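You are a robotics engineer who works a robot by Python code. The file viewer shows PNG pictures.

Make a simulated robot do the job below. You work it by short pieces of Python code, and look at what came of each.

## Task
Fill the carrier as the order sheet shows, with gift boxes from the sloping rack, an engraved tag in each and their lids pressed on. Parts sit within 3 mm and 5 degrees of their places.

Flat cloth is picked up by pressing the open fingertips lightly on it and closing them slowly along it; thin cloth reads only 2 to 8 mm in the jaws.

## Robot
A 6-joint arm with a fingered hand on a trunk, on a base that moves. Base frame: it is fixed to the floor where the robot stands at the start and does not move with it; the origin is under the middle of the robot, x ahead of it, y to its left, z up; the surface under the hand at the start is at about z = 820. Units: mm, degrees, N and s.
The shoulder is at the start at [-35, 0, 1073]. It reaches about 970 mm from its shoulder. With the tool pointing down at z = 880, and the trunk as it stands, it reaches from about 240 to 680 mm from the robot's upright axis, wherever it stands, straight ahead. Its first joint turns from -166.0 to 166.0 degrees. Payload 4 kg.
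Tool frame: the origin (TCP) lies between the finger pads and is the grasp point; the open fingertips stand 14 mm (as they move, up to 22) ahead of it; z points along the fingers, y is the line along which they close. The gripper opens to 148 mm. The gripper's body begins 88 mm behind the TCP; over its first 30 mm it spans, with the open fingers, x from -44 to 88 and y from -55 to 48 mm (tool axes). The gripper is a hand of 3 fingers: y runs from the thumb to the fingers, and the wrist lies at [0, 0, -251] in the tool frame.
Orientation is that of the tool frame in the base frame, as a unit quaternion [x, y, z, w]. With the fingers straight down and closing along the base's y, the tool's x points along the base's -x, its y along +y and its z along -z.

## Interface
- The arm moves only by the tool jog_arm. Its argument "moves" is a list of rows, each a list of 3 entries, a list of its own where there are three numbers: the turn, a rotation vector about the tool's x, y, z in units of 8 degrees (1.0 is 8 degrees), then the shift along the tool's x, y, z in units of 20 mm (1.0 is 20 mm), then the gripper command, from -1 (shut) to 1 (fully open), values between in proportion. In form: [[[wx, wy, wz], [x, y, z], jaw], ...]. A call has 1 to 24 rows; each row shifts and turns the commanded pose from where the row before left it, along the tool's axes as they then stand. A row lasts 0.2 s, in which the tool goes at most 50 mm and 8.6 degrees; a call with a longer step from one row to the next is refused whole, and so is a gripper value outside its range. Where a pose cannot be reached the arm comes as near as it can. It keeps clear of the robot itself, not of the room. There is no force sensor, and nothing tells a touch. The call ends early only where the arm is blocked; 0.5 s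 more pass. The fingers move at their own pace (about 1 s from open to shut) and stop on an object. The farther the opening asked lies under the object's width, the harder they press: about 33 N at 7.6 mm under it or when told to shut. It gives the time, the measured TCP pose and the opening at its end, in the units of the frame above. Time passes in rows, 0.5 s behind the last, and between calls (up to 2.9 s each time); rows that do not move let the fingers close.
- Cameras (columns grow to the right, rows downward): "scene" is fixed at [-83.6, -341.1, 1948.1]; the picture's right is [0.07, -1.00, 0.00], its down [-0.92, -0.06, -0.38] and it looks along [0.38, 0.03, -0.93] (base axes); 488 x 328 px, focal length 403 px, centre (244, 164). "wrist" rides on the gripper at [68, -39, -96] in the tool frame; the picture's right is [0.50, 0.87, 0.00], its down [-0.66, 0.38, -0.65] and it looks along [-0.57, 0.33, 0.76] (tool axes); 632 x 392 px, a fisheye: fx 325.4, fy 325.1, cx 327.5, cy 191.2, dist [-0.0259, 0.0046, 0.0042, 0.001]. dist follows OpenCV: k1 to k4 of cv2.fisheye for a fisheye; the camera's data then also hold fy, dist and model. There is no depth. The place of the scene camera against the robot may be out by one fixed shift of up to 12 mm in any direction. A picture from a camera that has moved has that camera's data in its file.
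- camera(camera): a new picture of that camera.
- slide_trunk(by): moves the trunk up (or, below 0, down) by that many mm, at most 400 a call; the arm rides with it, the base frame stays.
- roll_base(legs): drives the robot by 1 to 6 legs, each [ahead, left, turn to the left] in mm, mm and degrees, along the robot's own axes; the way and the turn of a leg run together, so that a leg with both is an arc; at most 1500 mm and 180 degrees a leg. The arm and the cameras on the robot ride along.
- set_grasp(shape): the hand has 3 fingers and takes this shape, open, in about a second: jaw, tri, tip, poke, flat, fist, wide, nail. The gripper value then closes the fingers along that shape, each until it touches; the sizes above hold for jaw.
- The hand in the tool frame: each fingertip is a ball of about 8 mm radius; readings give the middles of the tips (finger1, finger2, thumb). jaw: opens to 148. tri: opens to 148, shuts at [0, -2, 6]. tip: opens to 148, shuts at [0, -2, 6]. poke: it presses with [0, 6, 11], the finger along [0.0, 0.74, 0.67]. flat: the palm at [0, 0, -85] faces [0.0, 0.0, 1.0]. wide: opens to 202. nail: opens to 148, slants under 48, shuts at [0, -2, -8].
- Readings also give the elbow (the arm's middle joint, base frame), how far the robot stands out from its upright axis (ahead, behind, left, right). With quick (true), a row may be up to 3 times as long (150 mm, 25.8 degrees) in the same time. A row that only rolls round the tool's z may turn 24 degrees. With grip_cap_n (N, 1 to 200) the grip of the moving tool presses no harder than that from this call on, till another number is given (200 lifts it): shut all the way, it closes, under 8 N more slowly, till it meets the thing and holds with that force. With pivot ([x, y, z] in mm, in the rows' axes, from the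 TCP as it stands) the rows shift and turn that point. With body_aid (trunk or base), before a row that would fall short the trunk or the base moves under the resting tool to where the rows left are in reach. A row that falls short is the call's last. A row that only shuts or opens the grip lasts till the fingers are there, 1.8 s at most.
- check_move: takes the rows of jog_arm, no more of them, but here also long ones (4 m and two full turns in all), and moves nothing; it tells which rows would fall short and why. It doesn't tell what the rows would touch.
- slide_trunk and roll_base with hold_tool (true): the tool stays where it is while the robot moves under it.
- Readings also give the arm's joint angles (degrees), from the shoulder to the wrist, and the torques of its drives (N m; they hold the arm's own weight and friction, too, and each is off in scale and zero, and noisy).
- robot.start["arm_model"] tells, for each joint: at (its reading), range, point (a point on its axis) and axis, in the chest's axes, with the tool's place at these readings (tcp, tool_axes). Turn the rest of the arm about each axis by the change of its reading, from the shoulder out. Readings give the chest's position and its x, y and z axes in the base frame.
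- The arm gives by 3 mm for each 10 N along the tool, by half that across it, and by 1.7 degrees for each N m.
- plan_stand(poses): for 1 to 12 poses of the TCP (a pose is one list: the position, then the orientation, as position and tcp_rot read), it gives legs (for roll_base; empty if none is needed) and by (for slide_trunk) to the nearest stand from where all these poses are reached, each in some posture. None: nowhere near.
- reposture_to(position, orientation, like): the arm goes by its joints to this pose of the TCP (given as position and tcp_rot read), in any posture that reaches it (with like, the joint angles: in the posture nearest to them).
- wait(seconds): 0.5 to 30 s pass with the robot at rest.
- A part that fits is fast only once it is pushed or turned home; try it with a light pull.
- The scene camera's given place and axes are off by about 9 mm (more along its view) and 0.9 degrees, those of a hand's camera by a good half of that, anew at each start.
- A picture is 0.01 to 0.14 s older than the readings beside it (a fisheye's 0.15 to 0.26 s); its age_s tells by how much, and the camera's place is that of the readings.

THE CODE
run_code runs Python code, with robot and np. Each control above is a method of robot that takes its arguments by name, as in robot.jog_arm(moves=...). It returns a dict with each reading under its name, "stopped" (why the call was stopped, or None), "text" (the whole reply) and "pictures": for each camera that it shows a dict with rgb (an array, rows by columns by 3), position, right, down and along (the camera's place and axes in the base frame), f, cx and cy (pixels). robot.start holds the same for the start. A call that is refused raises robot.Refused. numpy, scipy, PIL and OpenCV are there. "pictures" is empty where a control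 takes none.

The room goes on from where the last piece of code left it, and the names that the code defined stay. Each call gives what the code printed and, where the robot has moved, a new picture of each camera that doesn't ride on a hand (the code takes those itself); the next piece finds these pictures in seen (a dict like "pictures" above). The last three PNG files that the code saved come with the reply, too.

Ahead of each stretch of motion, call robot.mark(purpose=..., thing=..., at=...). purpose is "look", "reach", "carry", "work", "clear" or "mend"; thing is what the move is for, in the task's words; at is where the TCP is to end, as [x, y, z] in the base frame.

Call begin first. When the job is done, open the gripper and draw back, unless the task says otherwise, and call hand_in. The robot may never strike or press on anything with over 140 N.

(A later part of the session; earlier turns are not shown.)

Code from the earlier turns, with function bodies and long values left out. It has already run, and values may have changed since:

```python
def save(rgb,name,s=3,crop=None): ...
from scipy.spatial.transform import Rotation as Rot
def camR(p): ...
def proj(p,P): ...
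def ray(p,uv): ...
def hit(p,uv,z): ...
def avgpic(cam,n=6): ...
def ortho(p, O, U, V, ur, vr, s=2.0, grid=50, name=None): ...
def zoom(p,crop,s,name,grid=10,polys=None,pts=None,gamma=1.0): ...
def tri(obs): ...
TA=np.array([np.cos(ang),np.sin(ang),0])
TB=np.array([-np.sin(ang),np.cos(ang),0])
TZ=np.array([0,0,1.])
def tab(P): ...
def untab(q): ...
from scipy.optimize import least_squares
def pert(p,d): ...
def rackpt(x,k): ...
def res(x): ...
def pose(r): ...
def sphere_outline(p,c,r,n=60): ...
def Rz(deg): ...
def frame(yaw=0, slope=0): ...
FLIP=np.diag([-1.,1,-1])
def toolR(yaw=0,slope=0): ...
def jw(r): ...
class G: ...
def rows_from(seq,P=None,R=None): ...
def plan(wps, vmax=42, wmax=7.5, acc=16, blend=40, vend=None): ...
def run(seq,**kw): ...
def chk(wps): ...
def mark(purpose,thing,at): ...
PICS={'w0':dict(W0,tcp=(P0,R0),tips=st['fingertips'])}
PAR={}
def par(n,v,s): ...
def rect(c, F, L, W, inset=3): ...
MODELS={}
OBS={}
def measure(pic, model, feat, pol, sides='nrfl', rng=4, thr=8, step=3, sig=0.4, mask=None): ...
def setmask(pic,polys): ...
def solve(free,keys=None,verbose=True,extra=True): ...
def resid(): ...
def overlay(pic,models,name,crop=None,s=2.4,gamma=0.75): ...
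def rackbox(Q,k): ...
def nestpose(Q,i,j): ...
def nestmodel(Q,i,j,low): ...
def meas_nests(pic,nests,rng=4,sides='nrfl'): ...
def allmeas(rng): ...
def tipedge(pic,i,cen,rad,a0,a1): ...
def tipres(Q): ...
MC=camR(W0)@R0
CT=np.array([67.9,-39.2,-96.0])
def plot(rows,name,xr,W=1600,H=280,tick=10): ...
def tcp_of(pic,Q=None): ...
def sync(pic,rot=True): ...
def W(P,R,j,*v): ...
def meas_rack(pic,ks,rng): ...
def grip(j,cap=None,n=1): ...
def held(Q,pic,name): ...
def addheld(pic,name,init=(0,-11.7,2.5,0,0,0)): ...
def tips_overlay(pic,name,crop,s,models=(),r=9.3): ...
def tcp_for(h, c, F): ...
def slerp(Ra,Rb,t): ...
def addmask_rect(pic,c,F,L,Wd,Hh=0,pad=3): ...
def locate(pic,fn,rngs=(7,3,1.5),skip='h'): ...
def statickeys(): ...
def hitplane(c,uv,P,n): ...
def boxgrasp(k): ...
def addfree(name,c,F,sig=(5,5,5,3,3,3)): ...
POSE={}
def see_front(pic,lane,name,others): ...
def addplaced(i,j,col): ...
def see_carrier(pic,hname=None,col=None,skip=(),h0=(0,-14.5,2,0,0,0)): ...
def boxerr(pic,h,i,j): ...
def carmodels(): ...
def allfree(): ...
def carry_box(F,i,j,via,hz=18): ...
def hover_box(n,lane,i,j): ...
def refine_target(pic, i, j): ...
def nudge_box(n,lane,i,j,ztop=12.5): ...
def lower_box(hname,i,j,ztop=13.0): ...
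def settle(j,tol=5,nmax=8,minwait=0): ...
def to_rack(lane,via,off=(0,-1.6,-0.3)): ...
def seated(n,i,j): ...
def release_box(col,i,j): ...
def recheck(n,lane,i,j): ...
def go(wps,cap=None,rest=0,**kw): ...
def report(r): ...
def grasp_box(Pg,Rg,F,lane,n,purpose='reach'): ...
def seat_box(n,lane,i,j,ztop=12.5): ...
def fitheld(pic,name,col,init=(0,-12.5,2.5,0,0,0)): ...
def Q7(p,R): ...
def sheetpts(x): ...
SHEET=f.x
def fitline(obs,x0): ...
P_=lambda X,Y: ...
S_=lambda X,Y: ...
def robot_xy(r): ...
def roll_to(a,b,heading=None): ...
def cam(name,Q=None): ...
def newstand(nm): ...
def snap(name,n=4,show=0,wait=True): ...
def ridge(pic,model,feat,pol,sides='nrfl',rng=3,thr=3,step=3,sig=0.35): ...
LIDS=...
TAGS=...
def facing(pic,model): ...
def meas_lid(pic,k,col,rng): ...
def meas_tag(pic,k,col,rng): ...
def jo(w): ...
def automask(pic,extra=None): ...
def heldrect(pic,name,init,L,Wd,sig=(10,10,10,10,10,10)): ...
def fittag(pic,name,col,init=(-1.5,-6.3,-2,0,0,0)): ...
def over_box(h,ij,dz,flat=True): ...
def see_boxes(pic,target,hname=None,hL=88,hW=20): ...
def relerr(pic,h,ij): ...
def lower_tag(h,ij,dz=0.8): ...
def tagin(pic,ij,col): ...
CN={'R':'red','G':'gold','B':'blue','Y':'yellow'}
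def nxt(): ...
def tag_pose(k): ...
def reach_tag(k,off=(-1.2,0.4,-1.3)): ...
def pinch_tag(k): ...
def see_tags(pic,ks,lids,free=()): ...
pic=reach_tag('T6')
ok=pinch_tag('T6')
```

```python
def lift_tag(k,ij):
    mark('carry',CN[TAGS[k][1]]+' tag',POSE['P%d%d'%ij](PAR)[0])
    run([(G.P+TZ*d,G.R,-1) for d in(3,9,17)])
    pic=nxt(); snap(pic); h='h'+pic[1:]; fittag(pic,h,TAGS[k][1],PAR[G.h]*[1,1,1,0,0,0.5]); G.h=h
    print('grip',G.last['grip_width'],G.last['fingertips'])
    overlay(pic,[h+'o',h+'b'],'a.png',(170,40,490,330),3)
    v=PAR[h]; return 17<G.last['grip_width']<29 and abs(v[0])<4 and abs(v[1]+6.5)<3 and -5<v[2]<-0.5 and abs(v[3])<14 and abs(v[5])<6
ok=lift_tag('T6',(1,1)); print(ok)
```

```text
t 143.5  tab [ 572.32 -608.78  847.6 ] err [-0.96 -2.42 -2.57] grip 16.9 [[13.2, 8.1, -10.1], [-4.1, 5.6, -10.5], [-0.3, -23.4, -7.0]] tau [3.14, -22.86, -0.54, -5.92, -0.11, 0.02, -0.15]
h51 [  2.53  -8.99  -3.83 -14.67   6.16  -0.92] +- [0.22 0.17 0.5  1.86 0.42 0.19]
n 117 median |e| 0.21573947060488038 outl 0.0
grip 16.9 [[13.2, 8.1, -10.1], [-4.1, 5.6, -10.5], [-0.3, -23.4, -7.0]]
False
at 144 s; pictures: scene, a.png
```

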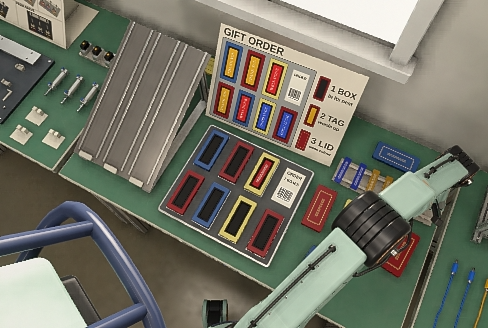

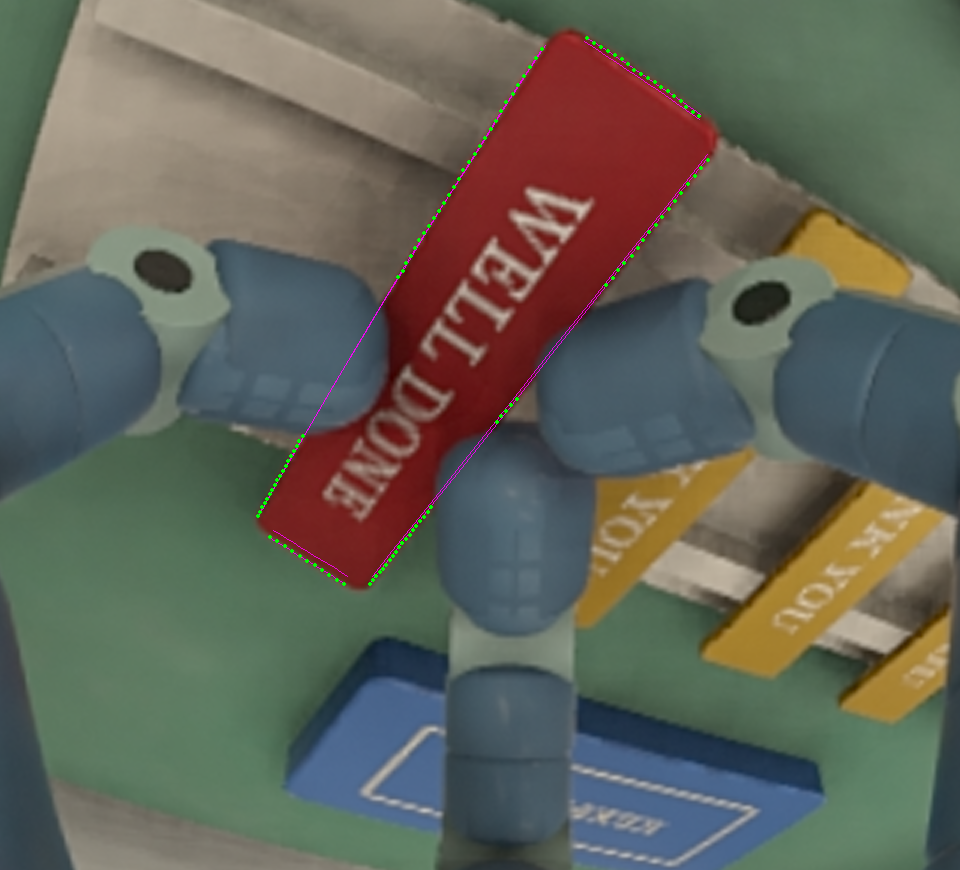

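```python
h0=PAR[G.h].copy(); pic=nxt(); snap(pic); h='h'+pic[1:]; fittag(pic,h,'R',h0); G.h=h; print(G.last['fingertips'])
def carry_tag(k,ij,vmax=32,dz=16):
    G.off=untab([-0.7,0,-1.5]); G.offR=np.eye(3)
    Ph,Rh=over_box(PAR[G.h],ij,dz)
    mark('carry',CN[TAGS[k][1]]+' tag',Ph-TZ*(dz-1))
    P1=G.P.copy(); P1[2]=874; P1-=TA*12
    go([(P1,G.R,-1,16),W(Ph+TZ*14,Rh,-1),W(Ph,Rh,-1,12)],vmax=vmax,acc=9,blend=25)
    pic=nxt(); snap(pic); h='h'+pic[1:]; fittag(pic,h,TAGS[k][1],PAR[G.h]); G.h=h; see_boxes(pic,ij,h); e=relerr(pic,h,ij)
    overlay(pic,[h+'o',h+'b','P%d%di'%ij],'a.png',(190,0,490,290),3.3); return e
if np.abs(PAR[h]-h0)[:3].max()<1.0 and np.abs(PAR[h]-h0)[3:].max()<4: carry_tag('T6',(1,1),26)
```

```text
h52 [  2.61  -9.09  -4.04 -16.35   6.38  -0.87] +- [0.21 0.17 0.48 1.71 0.41 0.18]
n 117 median |e| 0.1610585104309578 outl 0.0
[[13.2, 8.1, -10.1], [-4.1, 5.6, -10.5], [-0.3, -23.4, -7.0]]
t 150.5  tab [317.43 -90.53 860.6 ] err [ 0.24 -1.58 -2.01] grip 16.9 [[13.2, 8.1, -10.1], [-4.1, 5.6, -10.5], [-0.3, -23.4, -7.0]] tau [-0.74, -14.68, -0.63, -3.55, -0.03, -0.09, -0.13]
h53 [  2.76  -9.2   -4.51 -18.07   7.85  -1.08] +- [0.21 0.17 0.47 1.66 0.39 0.18]
n 118 median |e| 0.12415761004511676 outl 0.00847457627118644
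e [-2.76 -1.58 -0.32 -0.05 -0.09  0.18] target [ 0.95  1.05 -0.13] [('n', 28), ('r', 44), ('f', 4), ('l', 7)]
true-cmd [ 0.32 -2.16 -0.9 ] [-0.19  0.03 -0.22]  reading-cmd [ 0.16 -1.4  -1.71]
held in box [ 0.91 -2.29 21.14] [17.94  7.73  0.12] tcp above 16.6
at 151 s; pictures: scene, a.png
```

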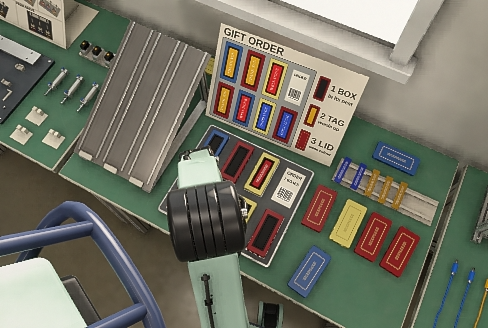

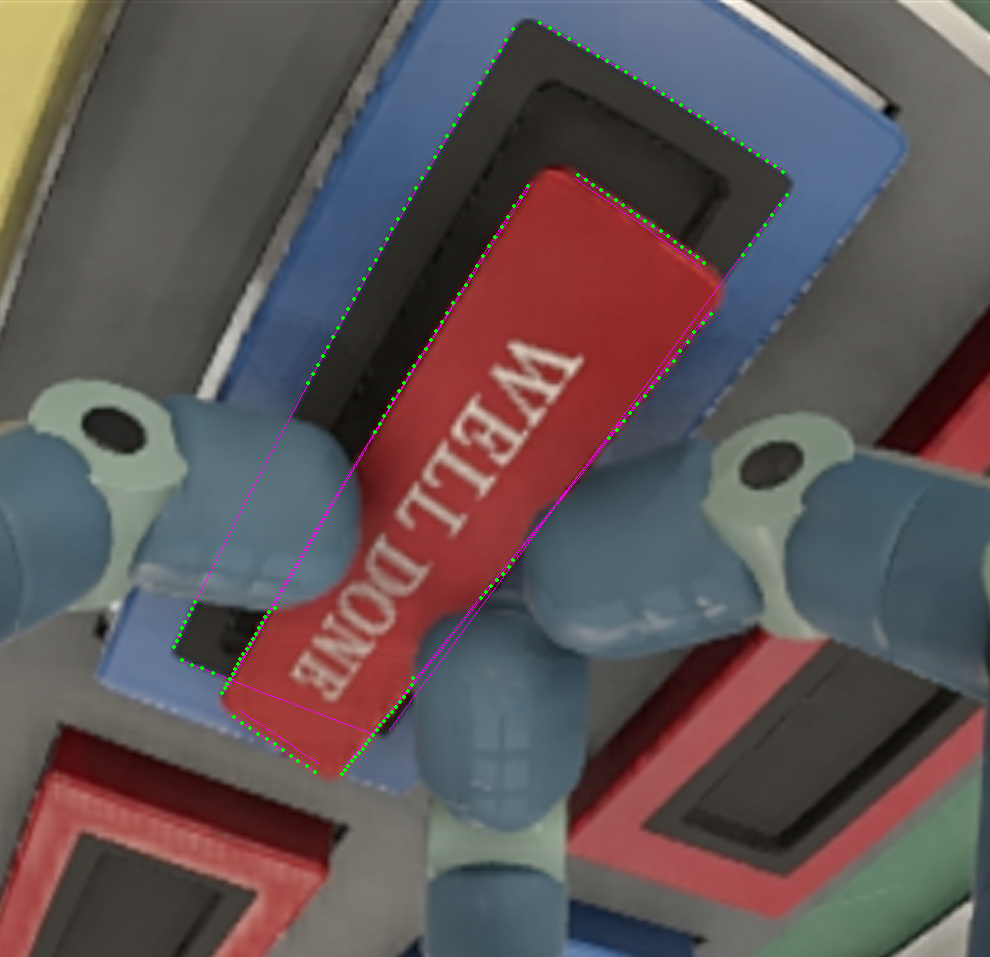

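```python
def over_box2(h,ij,dz,k=0.5):
    c,F=POSE['P%d%d'%ij](PAR); hh=np.array(h,float).copy(); hh[3:5]*=k
    P,R=tcp_for(hh,c,F)
    tips=np.array(G.last['fingertips']); low=(tips@R.T)[:,2].min()-9.2
    P[2]=c[2]+dz-low; return P,R
def lower_tag(ij,col,k=0.0,dz=0.0):
    P1,R1=over_box2(PAR[G.h],ij,7,k); P2,R2=over_box2(PAR[G.h],ij,dz,k)
    go([W(P1,R1,-1),W(P2,R2,-1,4)],vmax=8,acc=6,wmax=4,blend=3)
    pic=nxt(); snap(pic); h='h'+pic[1:]; fittag(pic,h,col,PAR[G.h]); G.h=h; see_boxes(pic,ij,h); e,r=relerr(pic,h,ij)
    overlay(pic,[h+'o',h+'b','P%d%di'%ij],'a.png',(190,0,490,290),3.3)
    return abs(e[0])<1.6 and abs(e[1])+abs(r[2])*0.76<1.7
print(lower_tag((1,1),'R',0.5,0.3))
```

```text
t 152.3  tab [317.25 -89.63 846.7 ] err [ 0.56 -2.18 -1.04] grip 17.0 [[13.2, 8.1, -10.1], [-4.1, 5.6, -10.5], [-0.3, -23.4, -7.0]] tau [-0.32, -15.48, -0.64, -3.67, -0.11, 0.07, -0.17]
h54 [  2.7   -9.23  -4.49 -18.22   8.01  -1.04] +- [0.21 0.16 0.46 1.69 0.38 0.18]
n 112 median |e| 0.15341159370318985 outl 0.0
e [-1.01 -2.5  -0.82 -0.08 -0.18  0.16] target [ 0.95  1.06 -0.12] [('n', 34), ('r', 46), ('f', 6), ('l', 22)]
true-cmd [ 0.54 -1.9  -0.41] [0.01 0.06 0.12]  reading-cmd [ 0.61 -2.05 -0.94]
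held in box [0.34 0.18 7.87] [9.41 4.06 0.29] tcp above 2.22
True
at 153 s; pictures: scene, a.png
```

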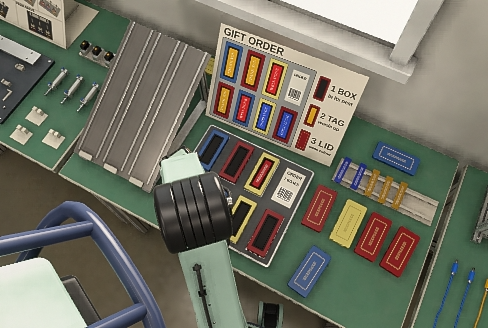

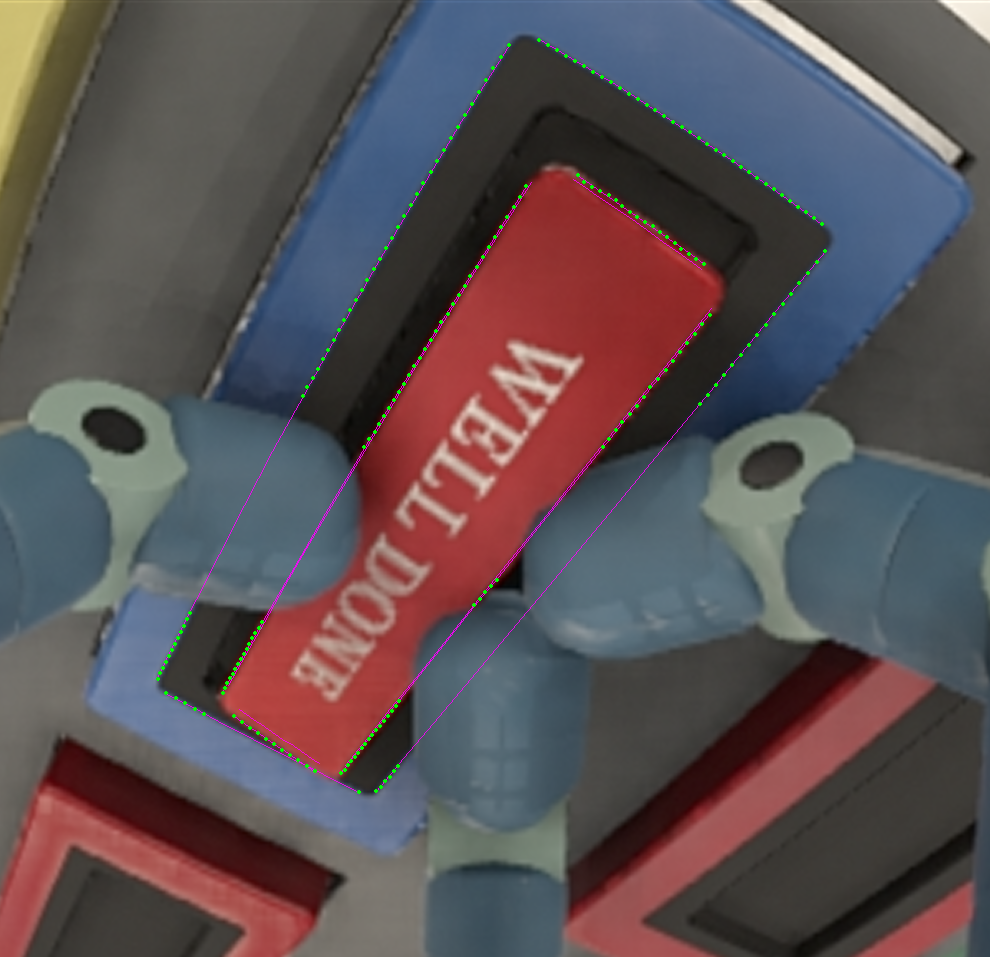

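```python
def drop_tag(ij,col,dz=0):
    if dz: run([(G.P-TZ*dz,G.R,-1)])
    mark('clear',CN[col]+' tag',G.P+TZ*30)
    grip(jo(44))
    pic=nxt(); snap(pic); see_boxes(pic,ij); v=tagin(pic,ij,col); G.pic=pic
    overlay(pic,['I%d%do'%ij,'I%d%db'%ij,'P%d%di'%ij],'a.png',(190,0,490,290),3.3)
    return abs(v[0])<2.8 and abs(v[1])<2.4 and v[2]<0 and abs(v[3])<5 and abs(v[4])<1.6 and abs(v[5])<3.5
print(drop_tag((1,1),'R',1.5))
```

```text
t 153.4  tab [316.64 -90.22 845.4 ] err [-0.05 -2.78 -0.84] grip 17.0 [[13.2, 8.1, -10.1], [-4.1, 5.6, -10.5], [-0.3, -23.4, -7.0]] tau [-0.51, -15.37, -0.67, -3.23, -0.23, 0.06, -0.12]
t 154.5  tab [317.42 -89.77 847.5 ] err [ 0.73 -2.33  1.26] grip 43.7 [[27.1, 14.4, -9.4], [-26.2, 14.8, -7.6], [-0.5, -30.7, -7.9]] tau [-0.72, -13.68, -0.65, -2.63, 0.06, 0.05, -0.15]
e [-0.66 -2.1  -0.5  -0.03 -0.09  0.32] target [ 0.94  1.07 -0.11] [('n', 33), ('r', 49), ('f', 21), ('l', 54)]
true-cmd [ 0.87 -1.77  1.5 ] [0.25 0.22 0.07]  reading-cmd [-0.14 -1.07  0.66]
I11 [ 0.22 -0.51 -0.83  0.11  0.83  0.37] +- [0.3  0.16 0.73 1.85 0.64 0.21]
n 152 median |e| 0.08785381741375267 outl 0.0
True
at 155 s; pictures: scene, a.png
```

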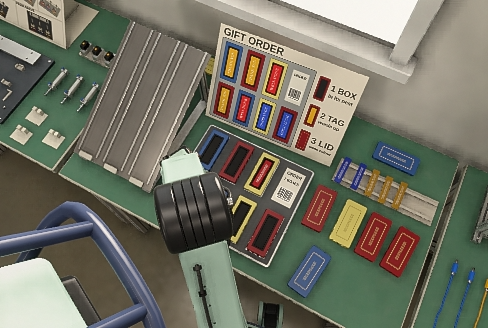

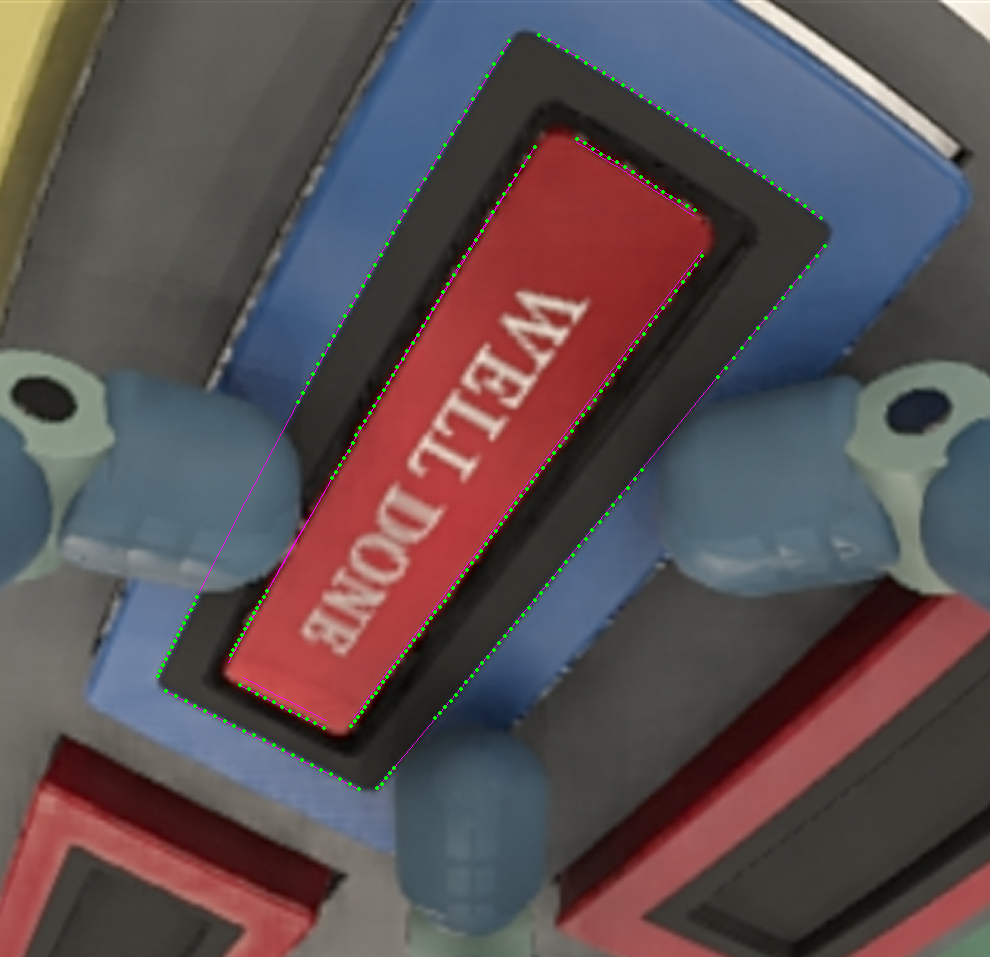

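```python
G.tags.remove('T6')
def tag_pose(k):
    c,F=POSE[k](PAR); P=c+F[:,1]*6.0; t=tab(P); mid=572.4+(t[1]+649)*0.028
    P=P+F[:,0]*np.clip(mid-t[0],-3,3); P[2]=831.9; return P,F@FLIP
pic=reach_tag('T5',(-0.8,0.4,-1.7))
ok=pinch_tag('T5'); print(ok)
```

```text
t 159.1  tab [ 577.18 -564.79  847.6 ] err [ 1.6  -0.64 -2.  ] grip 46.5 [[26.2, 15.2, -8.0], [-26.2, 14.8, -7.6], [-0.5, -30.7, -7.9]] tau [2.71, -23.14, -0.65, -5.36, -0.09, -0.1, -0.13]
T5 [ 577.4  -569.85   -2.11] e [-0.63 -0.43 -0.34  0.03  0.03  0.01]
true-cmd [ 0.15 -0.08 -0.84] [ 0.05  0.11 -0.13]  reading-cmd [ 1.41 -0.72 -1.6 ]
t 162.0  tab [ 575.15 -565.13  831.4 ] err [ 0.51 -1.46 -1.34] grip 18.5 [[10.8, 7.3, -7.4], [-11.6, 7.5, -6.9], [-0.6, -24.2, -8.0]] tau [2.61, -21.12, -0.62, -4.55, -0.37, -0.05, -0.09]
h57 [-3.27 -8.92 -2.13 -0.82  0.23 -0.4 ] +- [0.3  0.25 0.71 1.6  0.63 0.27]
n 114 median |e| 0.11936924691043861 outl 0.008771929824561403
grip 12.2 [[6.9, 6.1, -7.0], [-6.6, 5.8, -6.6], [0.1, -24.4, -7.5]]
False
at 163 s; pictures: scene, a.png
```

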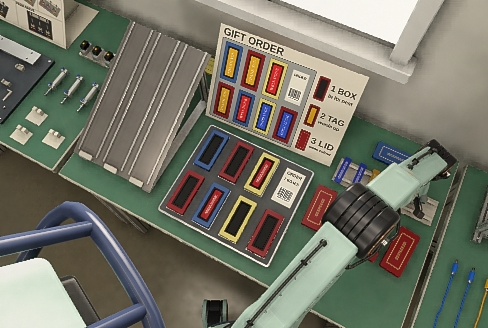

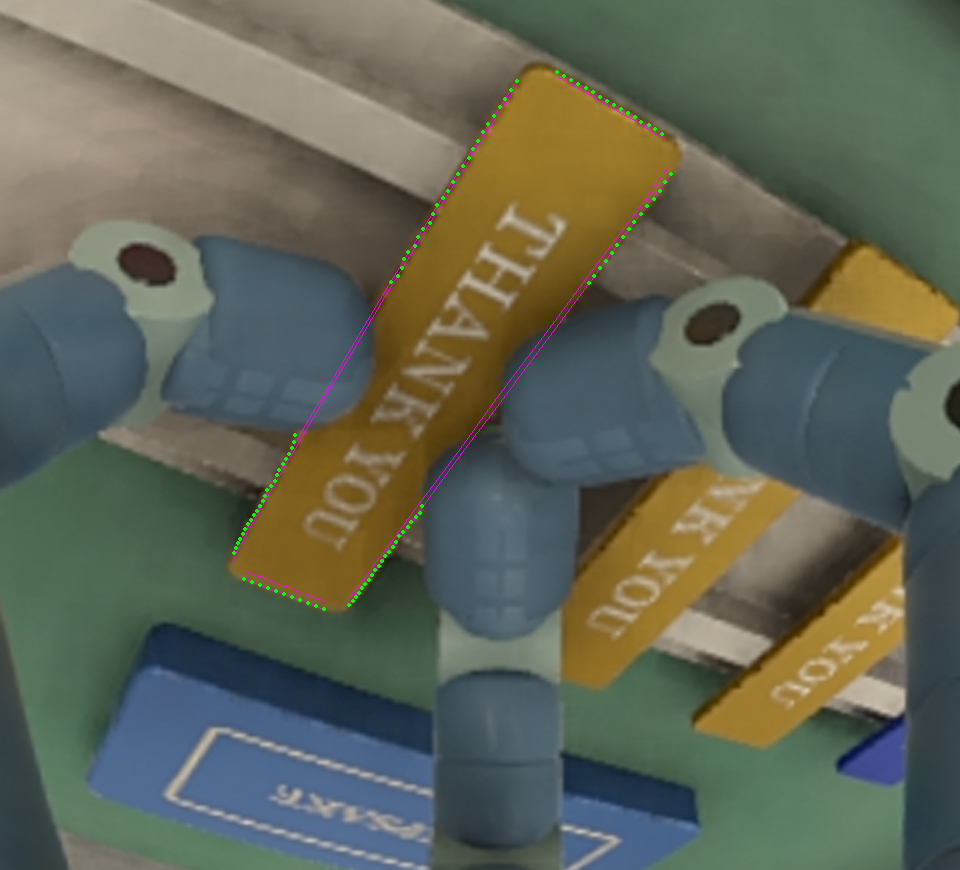

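```python
def holdok(v):
    t=np.array(G.last['fingertips']); gap=t[:2,1].mean()-t[2,1]
    return 27<gap<36 and abs(v[0])<5.5 and abs(v[1]+7.5)<3.5 and -5.5<v[2]<-0.5 and abs(v[3])<20 and abs(v[4])<9 and abs(v[5])<6
def lift_tag(k,ij):
    mark('carry',CN[TAGS[k][1]]+' tag',POSE['P%d%d'%ij](PAR)[0])
    run([(G.P+TZ*d,G.R,-1) for d in(3,9,17)])
    pic=nxt(); snap(pic); h='h'+pic[1:]; fittag(pic,h,TAGS[k][1],PAR[G.h]*[1,1,1,0,0,0.5]); G.h=h
    print('grip',G.last['grip_width'],G.last['fingertips'])
    overlay(pic,[h+'o',h+'b'],'b.png',(170,40,490,330),3)
    return holdok(PAR[h])
ok=lift_tag('T5',(0,0)); print(ok)
if ok: carry_tag('T5',(0,0))
```

```text
t 163.6  tab [ 574.77 -565.51  847.4 ] err [ 0.14 -1.84 -2.34] grip 12.7 [[7.1, 5.0, -7.4], [-7.1, 5.0, -8.1], [0.1, -24.4, -7.5]] tau [2.48, -22.3, -0.51, -5.75, -0.17, 0.06, -0.09]
h58 [-2.96 -9.98 -2.67 -9.36  0.86 -0.44] +- [0.27 0.23 0.63 1.89 0.57 0.21]
n 110 median |e| 0.1375199344719246 outl 0.0
grip 12.7 [[7.1, 5.0, -7.4], [-7.1, 5.0, -8.1], [0.1, -24.4, -7.5]]
True
t 169.0  tab [464.48  -8.17 862.6 ] err [ 0.53 -0.5  -0.01] grip 12.7 [[7.1, 5.0, -7.4], [-7.1, 5.0, -8.1], [0.1, -24.4, -7.5]] tau [-0.32, -21.13, -0.55, -5.38, -0.18, 0.1, -0.14]
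h59 [ -2.69 -10.29  -3.44 -11.19   1.4   -0.46] +- [0.27 0.24 0.62 1.81 0.56 0.2 ]
n 115 median |e| 0.14468130700612197 outl 0.0
e [-2.47 -1.59  0.29  0.02 -0.09  0.2 ] target [-0.5  -0.77  0.31] [('n', 28), ('r', 41), ('f', 4), ('l', 6)]
true-cmd [-0.23 -1.39 -0.51] [-0.12  0.09  0.09]  reading-cmd [ 0.32 -0.26 -0.51]
held in box [ 0.25 -1.63 20.45] [11.07  1.45  0.11] tcp above 16.99
at 169 s; pictures: scene, b.png, a.png
```

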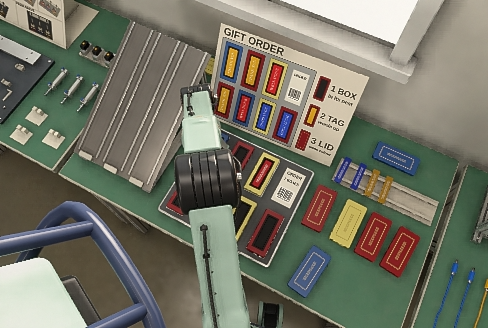

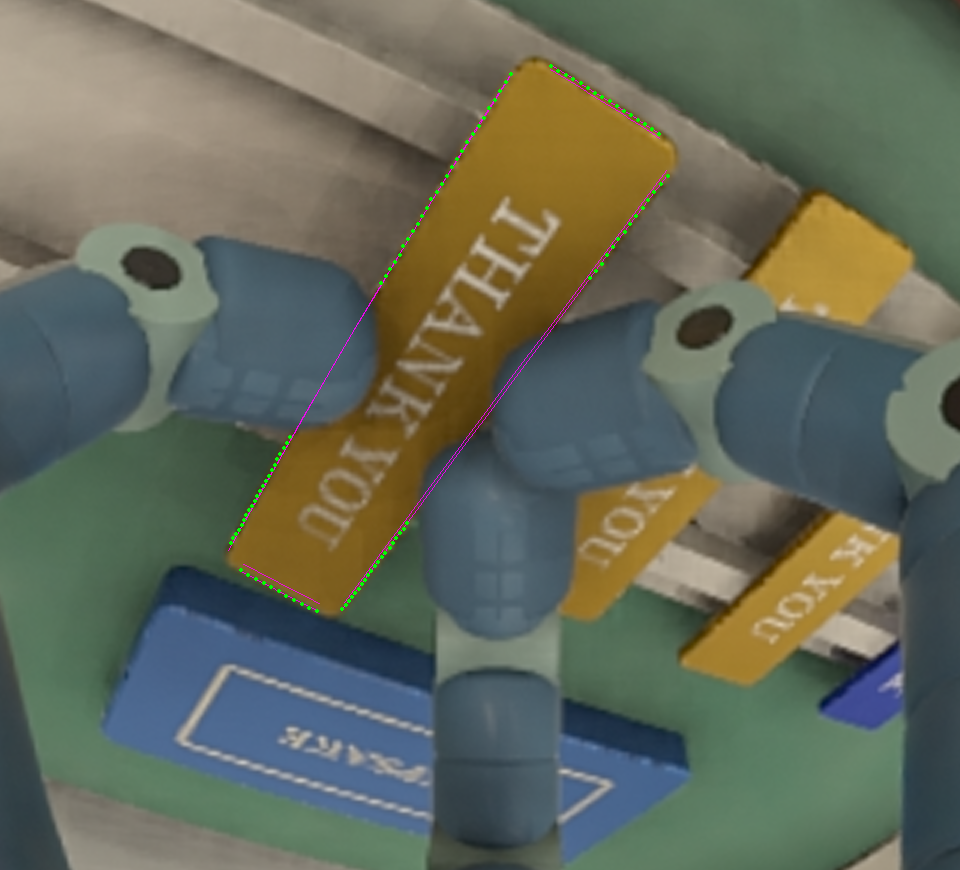

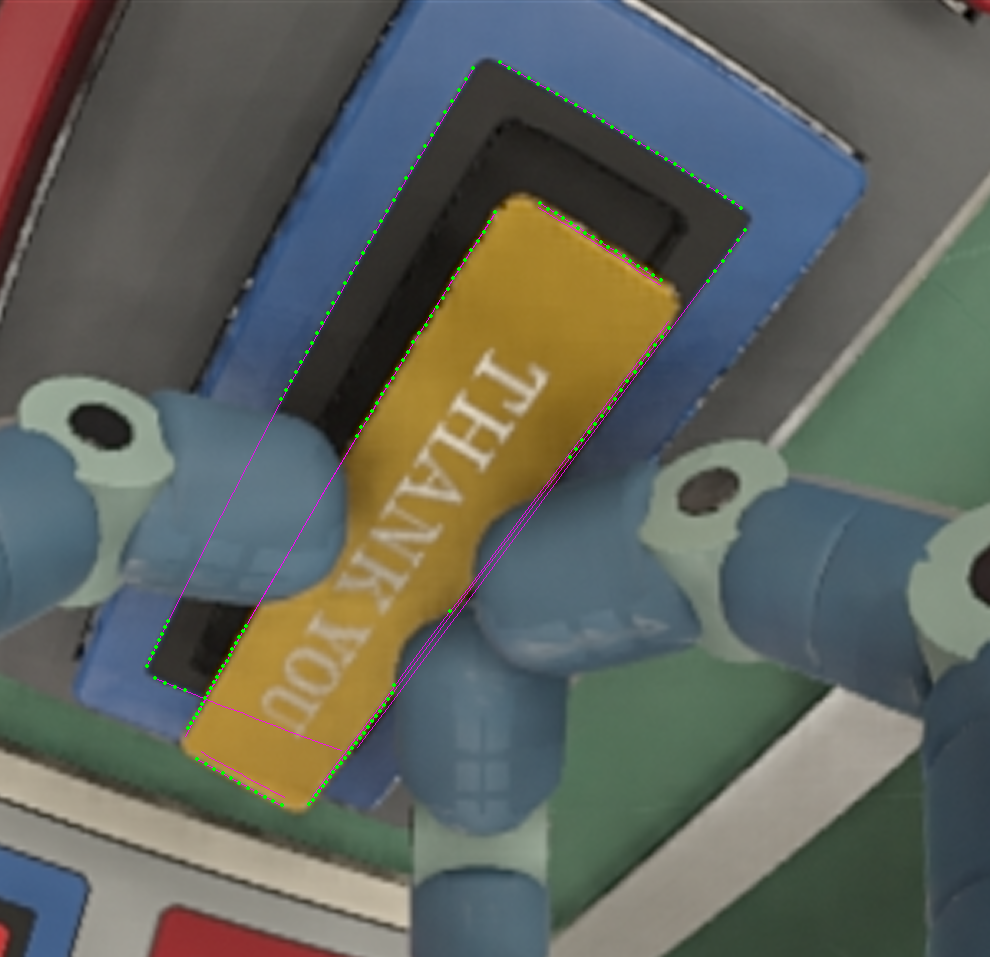

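```python
ok=lower_tag((0,0),'G',0.15,-0.2); print(ok)
if ok: print(drop_tag((0,0),'G'))
```

```text
t 170.7  tab [463.18  -7.42 846.7 ] err [-0.6 -1.3 -0.7] grip 12.7 [[7.1, 5.0, -7.4], [-7.1, 5.0, -8.1], [0.1, -24.4, -7.5]] tau [-0.19, -21.01, -0.55, -4.93, -0.16, -0.06, -0.19]
h60 [ -2.8  -10.27  -3.32 -11.19   1.14  -0.43] +- [0.28 0.24 0.63 1.9  0.57 0.21]
n 117 median |e| 0.15458702906525837 outl 0.0
e [-2.97 -1.64  0.47 -0.01  0.03  0.2 ] target [-0.5  -0.79  0.3 ] [('n', 32), ('r', 50), ('f', 6), ('l', 27)]
true-cmd [ 0.25 -2.63 -0.77] [-0.11  0.09 -0.23]  reading-cmd [-0.47 -1.35 -0.7 ]
held in box [ 0.57 -1.21  5.15] [ 9.52  0.86 -0.33] tcp above 1.52
True
t 172.3  tab [463.31  -7.48 846.8 ] err [-0.47 -1.35 -0.6 ] grip 46.5 [[27.0, 15.2, -7.7], [-25.4, 14.4, -7.8], [0.4, -32.1, -7.6]] tau [-0.75, -21.12, -0.64, -5.1, -0.15, -0.02, -0.15]
e [-2.95 -1.71  0.59 -0.01  0.02  0.21] target [-0.5 -0.8  0.3] [('n', 32), ('r', 51), ('f', 21), ('l', 59)]
true-cmd [ 0.26 -2.58 -0.64] [-0.11  0.08 -0.22]  reading-cmd [-0.47 -1.35 -0.6 ]
I00 [ 0.95  0.42 -1.07  0.29  0.53 -0.18] +- [0.34 0.25 0.83 1.73 0.73 0.28]
n 151 median |e| 0.10278662106883682 outl 0.0
True
at 173 s; pictures: scene, a.png
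```

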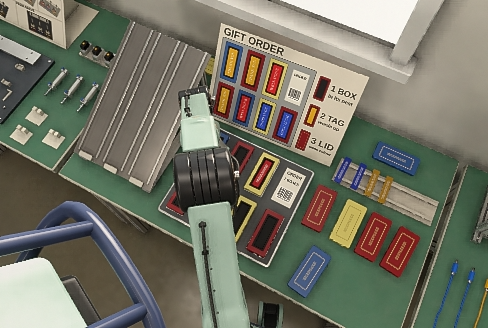

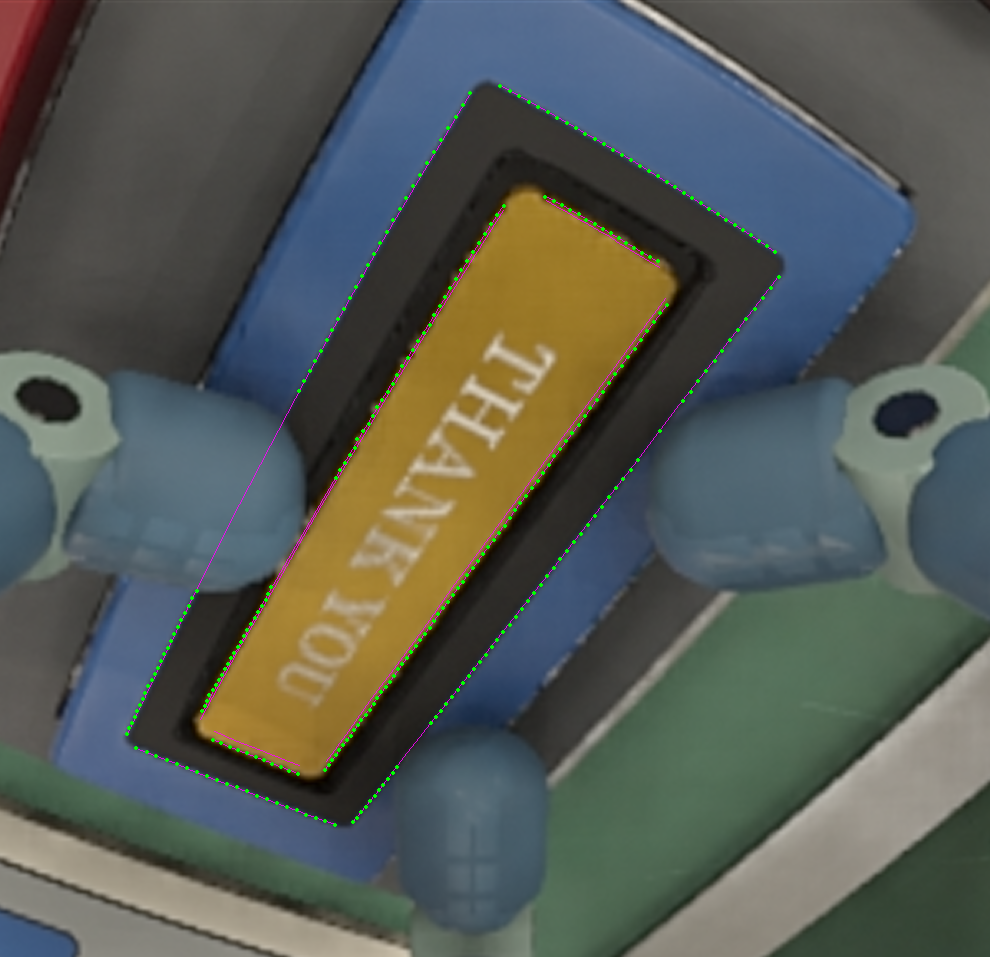

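```python
def toolcam():
    d=PAR['wc']; pos=CT+d[:3]@MC; M=Rot.from_rotvec(np.radians(d[3:])).as_matrix().T@MC
    return dict(PICS['w0'],position=pos,right=M[0],down=M[1],along=M[2])
tc=toolcam()
def thumbpt(uv,x): return hitplane(tc,uv,np.array([x,0,0.]),np.array([1.,0,0]))
zoom(PICS[G.pic],(60,70,320,392),3.5,'a.png',20,gamma=0.8)
for nm,d,k in(('open',(126.3,90.7),(108,164)),('r61',(165.5,107.6),(95,166)),('r56',(176.5,112),(99,166)),('box',(203,122),(117,165)),('nail44',(203,120.7),(120,165))):
    print(nm,thumbpt(d,9.5),thumbpt(k,11))
print('base',thumbpt((155,366),11),thumbpt((105,380),0),thumbpt((193,352),0))
```

```text
open [  9.5 -75.9 -18.9] [ 11.   -63.91 -49.24]
r61 [  9.5  -61.8  -18.99] [ 11.   -66.25 -51.36]
r56 [  9.5  -58.12 -18.85] [ 11.   -65.44 -50.87]
box [  9.5  -49.53 -18.19] [ 11.   -61.91 -48.39]
nail44 [  9.5  -49.74 -17.58] [ 11.   -61.3  -48.02]
base [ 11.   -39.59 -85.29] [  0.   -48.07 -89.1 ] [  0.   -32.93 -77.46]
at 173 s; pictures: a.png
```

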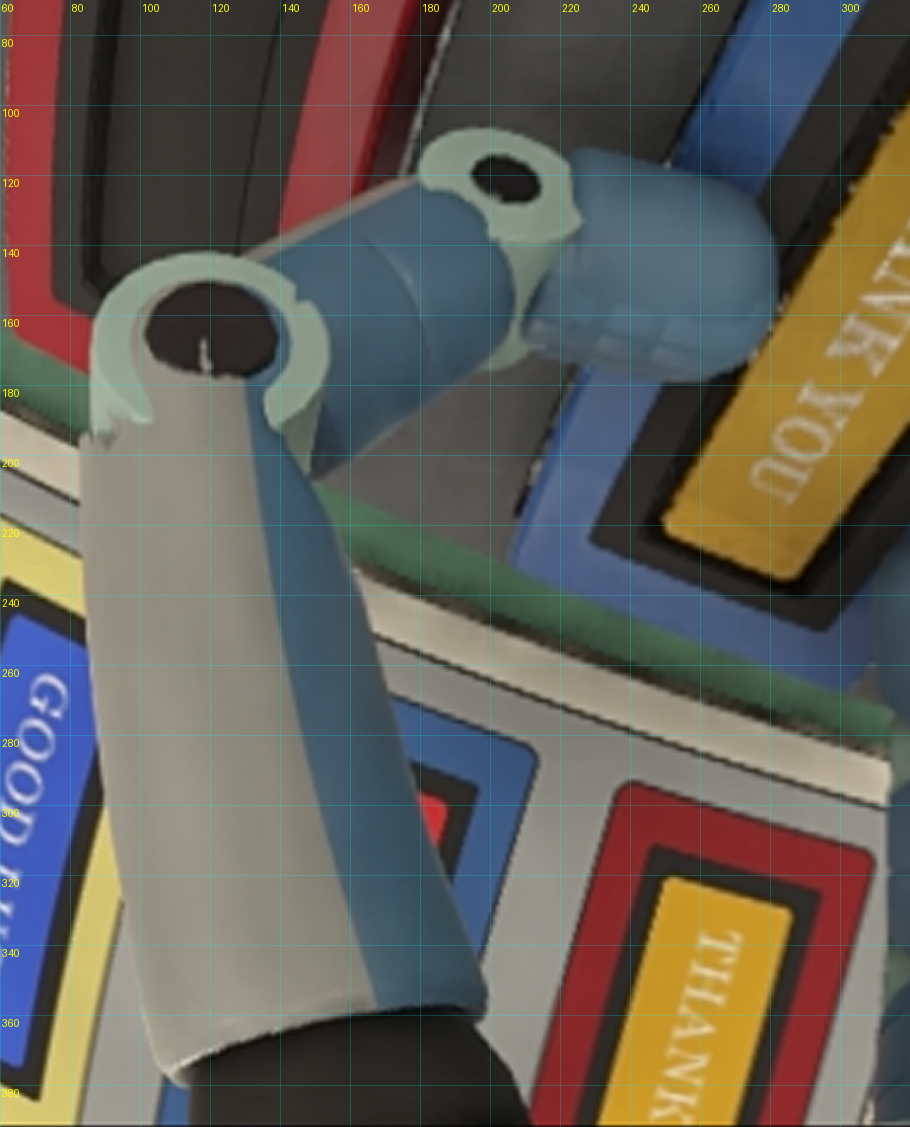

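```python
def hand_spheres(shape='nail',r=30):
    S=[]
    chain=[(36,-92,12.5),(62,-49,12.5),(50,-18,10.5),(r,-8,9.5)] if shape=='nail' else [(36,-92,12.5),(np.interp(r,[8,45,56,82],[56,62,66,64]),-50,12.5),(np.interp(r,[8,45,56,82],[22,50,58,76]),-19,10.5),(r,6,9.5)]
    for d in([.866,.5],[-.866,.5],[0,-1]):
        for a,b in zip(chain[:-1],chain[1:]):
            for t in np.linspace(0,1,6): q=np.array(a)*(1-t)+np.array(b)*t; S.append([q[0]*d[0],q[0]*d[1],q[1],q[2]])
    for z,rr in((-100,38),(-115,40),(-130,40),(-145,36),(-160,30),(-180,26),(-200,26)):
        for a in np.radians(np.arange(0,360,20)): S.append([rr*np.cos(a),rr*np.sin(a),z,14])
    S+=[[74,-42,-104,22],[60,-34,-122,12]]
    return np.array(S)
def d_sheet(X):
    a,b,z,yaw,lean,Wd,H=SHEET; F=frame(yaw,90-lean); q=(X-untab([a,b,z]))@F
    d=np.stack([q[...,0]-H,q[...,1],-Wd-q[...,1],q[...,2]],-1)
    return np.where(d.max(-1)<0,d.max(-1),np.linalg.norm(np.maximum(d,0),axis=-1))
def clear_sheet(seq,S=None):
    S=hand_spheres() if S is None else S
    return min((d_sheet(p+G.off+S[:,:3]@R.T)-S[:,3]).min() for p,R,j in seq)
def go_safe(wps,S=None,lim=8,**kw):
    seq=plan(wps,**kw); c=clear_sheet(seq,S); print('sheet clearance %.1f'%c)
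    if c<lim: raise RuntimeError('too near the sheet')
    return run(seq)
def reach_tag(k,off=(-0.3,0,-1.2),back=25,side=0):
    G.off=untab(off); G.offR=np.eye(3); Pg,Rg=tag_pose(k)
    mark('reach',CN[TAGS[k][1]]+' tag',Pg)
    go_safe([(G.P+TZ*32,G.R,jo(44),20),W(Pg+TZ*42-TA*back-TB*side,Rg,jo(44)),W(Pg+TZ*16,Rg,jo(44),14)],blend=25)
    pic=nxt(); snap(pic); see_tags(pic,G.tags[:4],['Lf']); return pic
def pinch_tag(k,PR=None):
    Pg,Rg=PR or tag_pose(k)
    seq=plan([W(Pg+TZ*7,Rg,jo(44)),W(Pg,Rg,jo(44),4)],vmax=8,acc=6,blend=3); seq+=[seq[-1],(seq[-1][0],seq[-1][1],-1)]
    run(seq,grip_cap_n=5)
    pic=nxt(); snap(pic); h='h'+pic[1:]; fittag(pic,h,TAGS[k][1],(-2,-7.5,-2,0,0,0)); G.h=h
    print('grip',G.last['grip_width'],G.last['fingertips'])
    overlay(pic,[h+'o',h+'b'],'a.png',(170,40,490,330),3)
    return holdok(PAR[h])
def carry_tag(k,ij,vmax=32,dz=16,back=25,off=(-0.2,-1.5,-0.8)):
    G.off=untab(off); G.offR=np.eye(3)
    Ph,Rh=over_box(PAR[G.h],ij,dz)
    mark('carry',CN[TAGS[k][1]]+' tag',Ph-TZ*(dz-1))
    P1=G.P.copy(); P1[2]=874; P1-=TA*back
    go_safe([(P1,G.R,-1,16),W(Ph+TZ*14,Rh,-1),W(Ph,Rh,-1,12)],vmax=vmax,acc=9,blend=25)
    pic=nxt(); snap(pic); h='h'+pic[1:]; fittag(pic,h,TAGS[k][1],PAR[G.h]); G.h=h; see_boxes(pic,ij,h); e=relerr(pic,h,ij)
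    overlay(pic,[h+'o',h+'b','P%d%di'%ij],'a.png',(190,0,490,290),3.3); return e
G.tags.remove('T5')
pic=reach_tag('T4'); G.pT4=pic
if pinch_tag('T4') and lift_tag('T4',(0,1)): carry_tag('T4',(0,1))
```

```text
sheet clearance 34.0
t 176.8  tab [ 575.87 -521.64  849.3 ] err [-0.4   0.19  0.2 ] grip 42.3 [[27.0, 15.2, -7.7], [-25.4, 14.4, -7.8], [-0.3, -29.7, -7.5]] tau [2.68, -22.51, -0.56, -5.26, -0.07, -0.09, -0.14]
T4 [ 576.13 -527.8     0.17] e [ 0.24 -0.27 -0.01  0.   -0.01 -0.  ]
true-cmd [-1.32 -0.55 -0.83] [-0.12 -0.05 -0.18]  reading-cmd [-0.58  0.11  0.2 ]
t 179.6  tab [ 576.18 -522.37  831.9 ] err [-1.1  -1.13 -0.83] grip 23.5 [[14.8, 7.6, -7.6], [-16.8, 10.5, -8.4], [-0.1, -23.4, -8.0]] tau [2.54, -21.99, -0.58, -5.15, -0.15, -0.04, -0.13]
h63 [-0.63 -6.67 -2.7  -3.39  0.44 -0.47] +- [0.28 0.27 0.7  1.66 0.65 0.28]
n 124 median |e| 0.1214612229540637 outl 0.0
grip 22.2 [[12.8, 8.9, -8.7], [-13.4, 9.3, -9.7], [0.3, -22.0, -8.2]]
t 181.1  tab [ 577.7  -522.59  849.1 ] err [ 0.41 -1.34 -0.63] grip 20.9 [[11.9, 8.1, -9.3], [-13.4, 9.3, -9.7], [0.3, -22.0, -8.2]] tau [2.77, -22.52, -0.66, -5.24, -0.07, -0.06, -0.16]
h64 [-0.36 -7.4  -2.   -1.78  1.79 -1.26] +- [0.28 0.25 0.71 1.61 0.62 0.27]
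n 122 median |e| 0.13104954617460896 outl 0.00819672131147541
grip 20.9 [[13.4, 7.9, -8.7], [-12.9, 9.3, -8.5], [0.3, -22.0, -8.2]]
sheet clearance 35.2
t 185.7  tab [463.48 -95.4  860.1 ] err [-0.99 -0.82 -1.81] grip 18.9 [[13.2, 10.3, -7.7], [-9.5, 6.2, -9.6], [0.2, -20.6, -8.4]] tau [-0.58, -18.67, -0.76, -4.57, -0.04, -0.05, -0.08]
h65 [-1.99 -8.56 -1.64 -0.68  1.51 -2.7 ] +- [0.35 0.33 0.83 1.74 0.72 0.41]
n 35 median |e| 0.2893429759372683 outl 0.22857142857142856
e [-1.3  -1.04 -0.77  0.08 -0.08  0.16] target [ 0.03 -0.71 -0.12] [('n', 28), ('r', 39), ('f', 5), ('l', 12)]
true-cmd [-0.71 -0.75 -1.48] [ 0.13  0.32 -0.13]  reading-cmd [-1.12 -0.77 -1.91]
held in box [ 1.07 -0.47 16.93] [0.82 1.82 1.3 ] tcp above 15.32
at 186 s; pictures: scene, b.png, a.png
```

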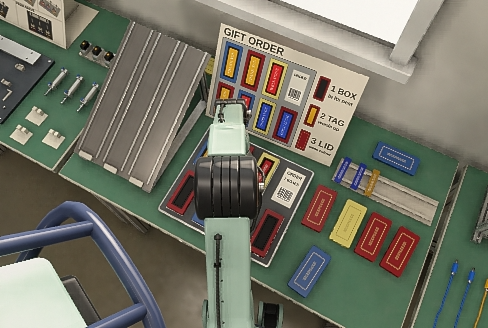

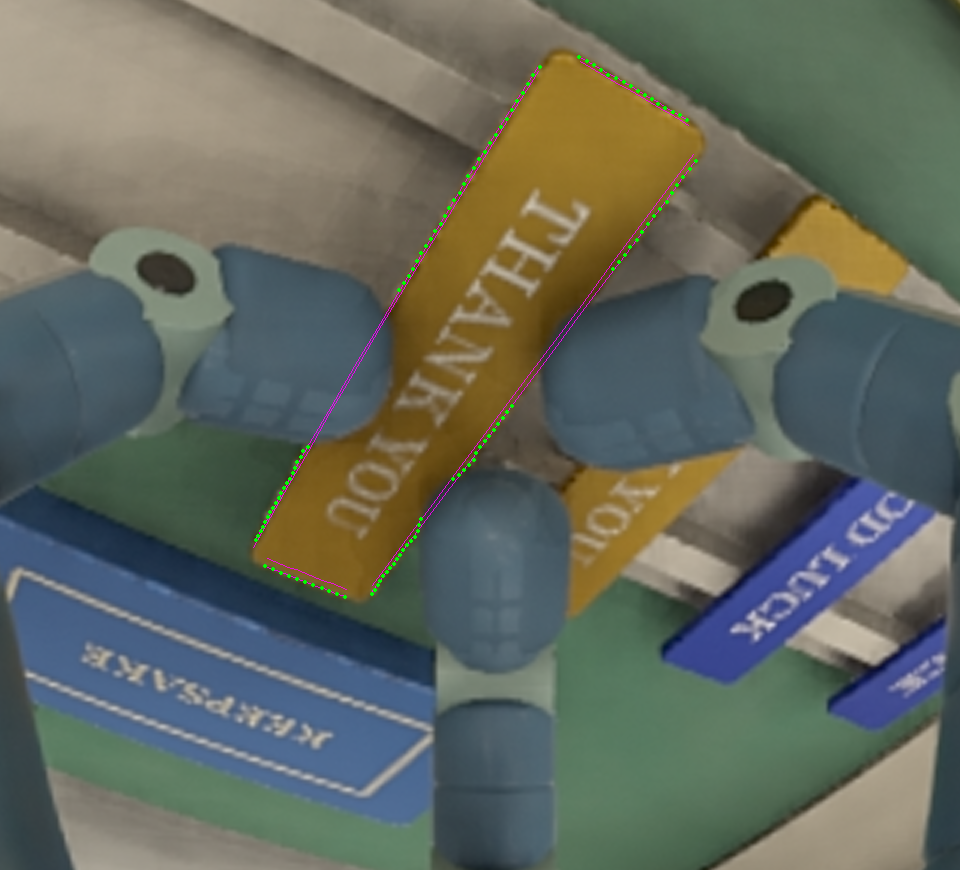

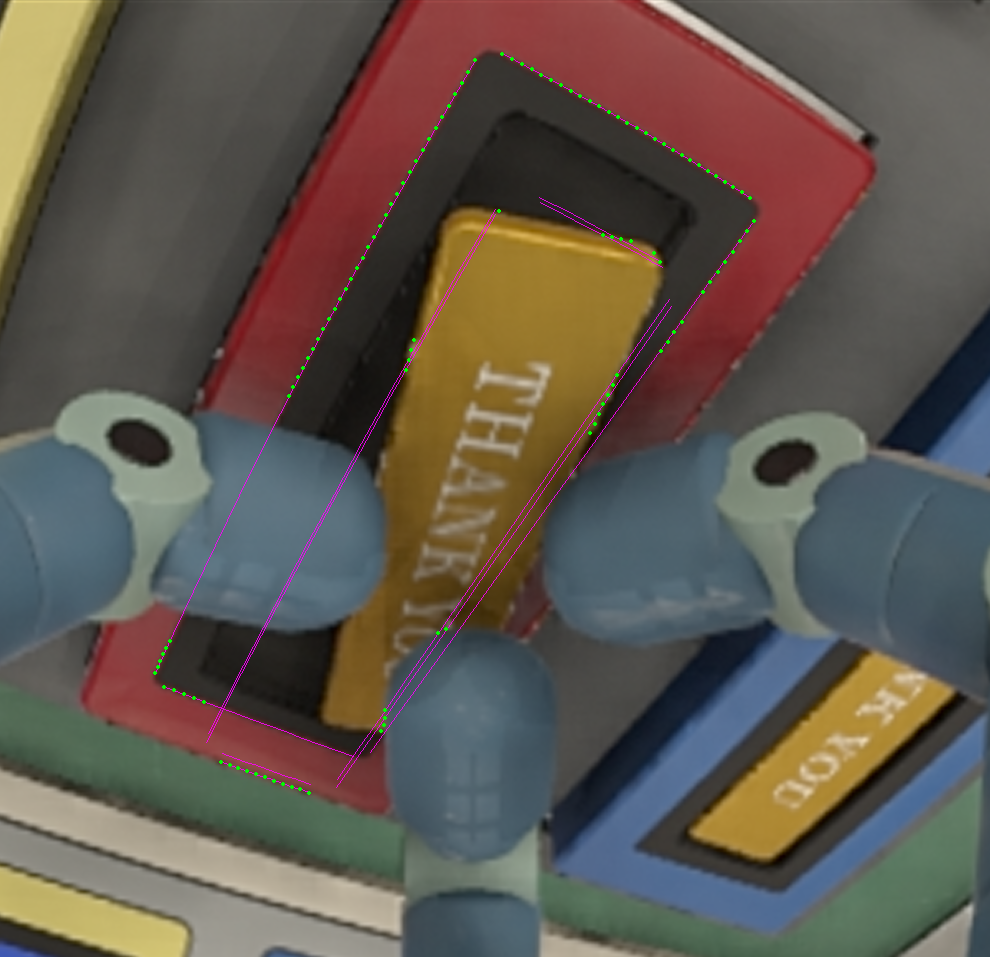

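```python
pic='w%d'%G.n; h=G.h
tc=toolcam(); L,Wd=87.4,19.4
def corner(v,sx,sy):
    F=Rot.from_rotvec(np.radians(v[3:])).as_matrix()@FLIP; return v[:3]+F[:,0]*sx*L/2+F[:,1]*sy*Wd/2
ob=[((-1,-1),(324.5,64)),((-1,1),(392,78)),((1,-1),(287.3,219.5))]
f=least_squares(lambda v:np.r_[np.concatenate([proj(tc,corner(v,*s))-uv for s,uv in ob]),(v[:3]-[0,-5,0])/5,v[3]/15],[0,-5,0,0,10,-15]); print(f.x,f.fun)
heldrect(pic,h,f.x,0,0,sig=(10,10,4,15,10,10)); automask(pic)
for rng in(4,2,1.5):
    meas_tag(pic,h,'G',rng); solve([h],[(pic,h+'o'),(pic,h+'b')],extra=False,verbose=rng<2)
see_boxes(pic,(0,1),h); relerr(pic,h,(0,1))
bc,bF=held(PAR,pic,h); c,Fn=POSE['P01'](PAR)
for sx in(-1,1):
    for sy in(-1,1): print(sx,sy,(bc+bF[:,0]*sx*L/2+bF[:,1]*sy*Wd/2-bF[:,2]*2.5-c)@Fn)
overlay(pic,[h+'o',h+'b','P01i'],'a.png',(230,30,430,270),5)
```

```text
[  1.5   -3.97  -0.82   4.32  13.84 -17.56] [ 0.03 -0.03 -0.06  0.04  0.   -0.    0.3   0.21 -0.16  0.29]
h65 [  1.23  -3.68  -0.18   5.26  13.69 -17.18] +- [0.41 0.26 0.77 2.17 0.37 0.39]
n 83 median |e| 0.09085118068212633 outl 0.0
e [-1.3  -1.03 -0.76  0.07 -0.08  0.16] target [ 0.03 -0.71 -0.12] [('n', 28), ('r', 39), ('f', 20), ('l', 21)]
true-cmd [-0.71 -0.75 -1.48] [ 0.13  0.32 -0.13]  reading-cmd [-1.12 -0.77 -1.91]
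held in box [-2.03  4.5  15.51] [-4.93 14.04 15.82] tcp above 15.32
-1 -1 [-40.65 -16.42  24.55]
-1 1 [-46.08   2.18  23.57]
1 -1 [40.87  6.23  2.61]
1 1 [35.44 24.83  1.63]
at 186 s; pictures: a.png
```

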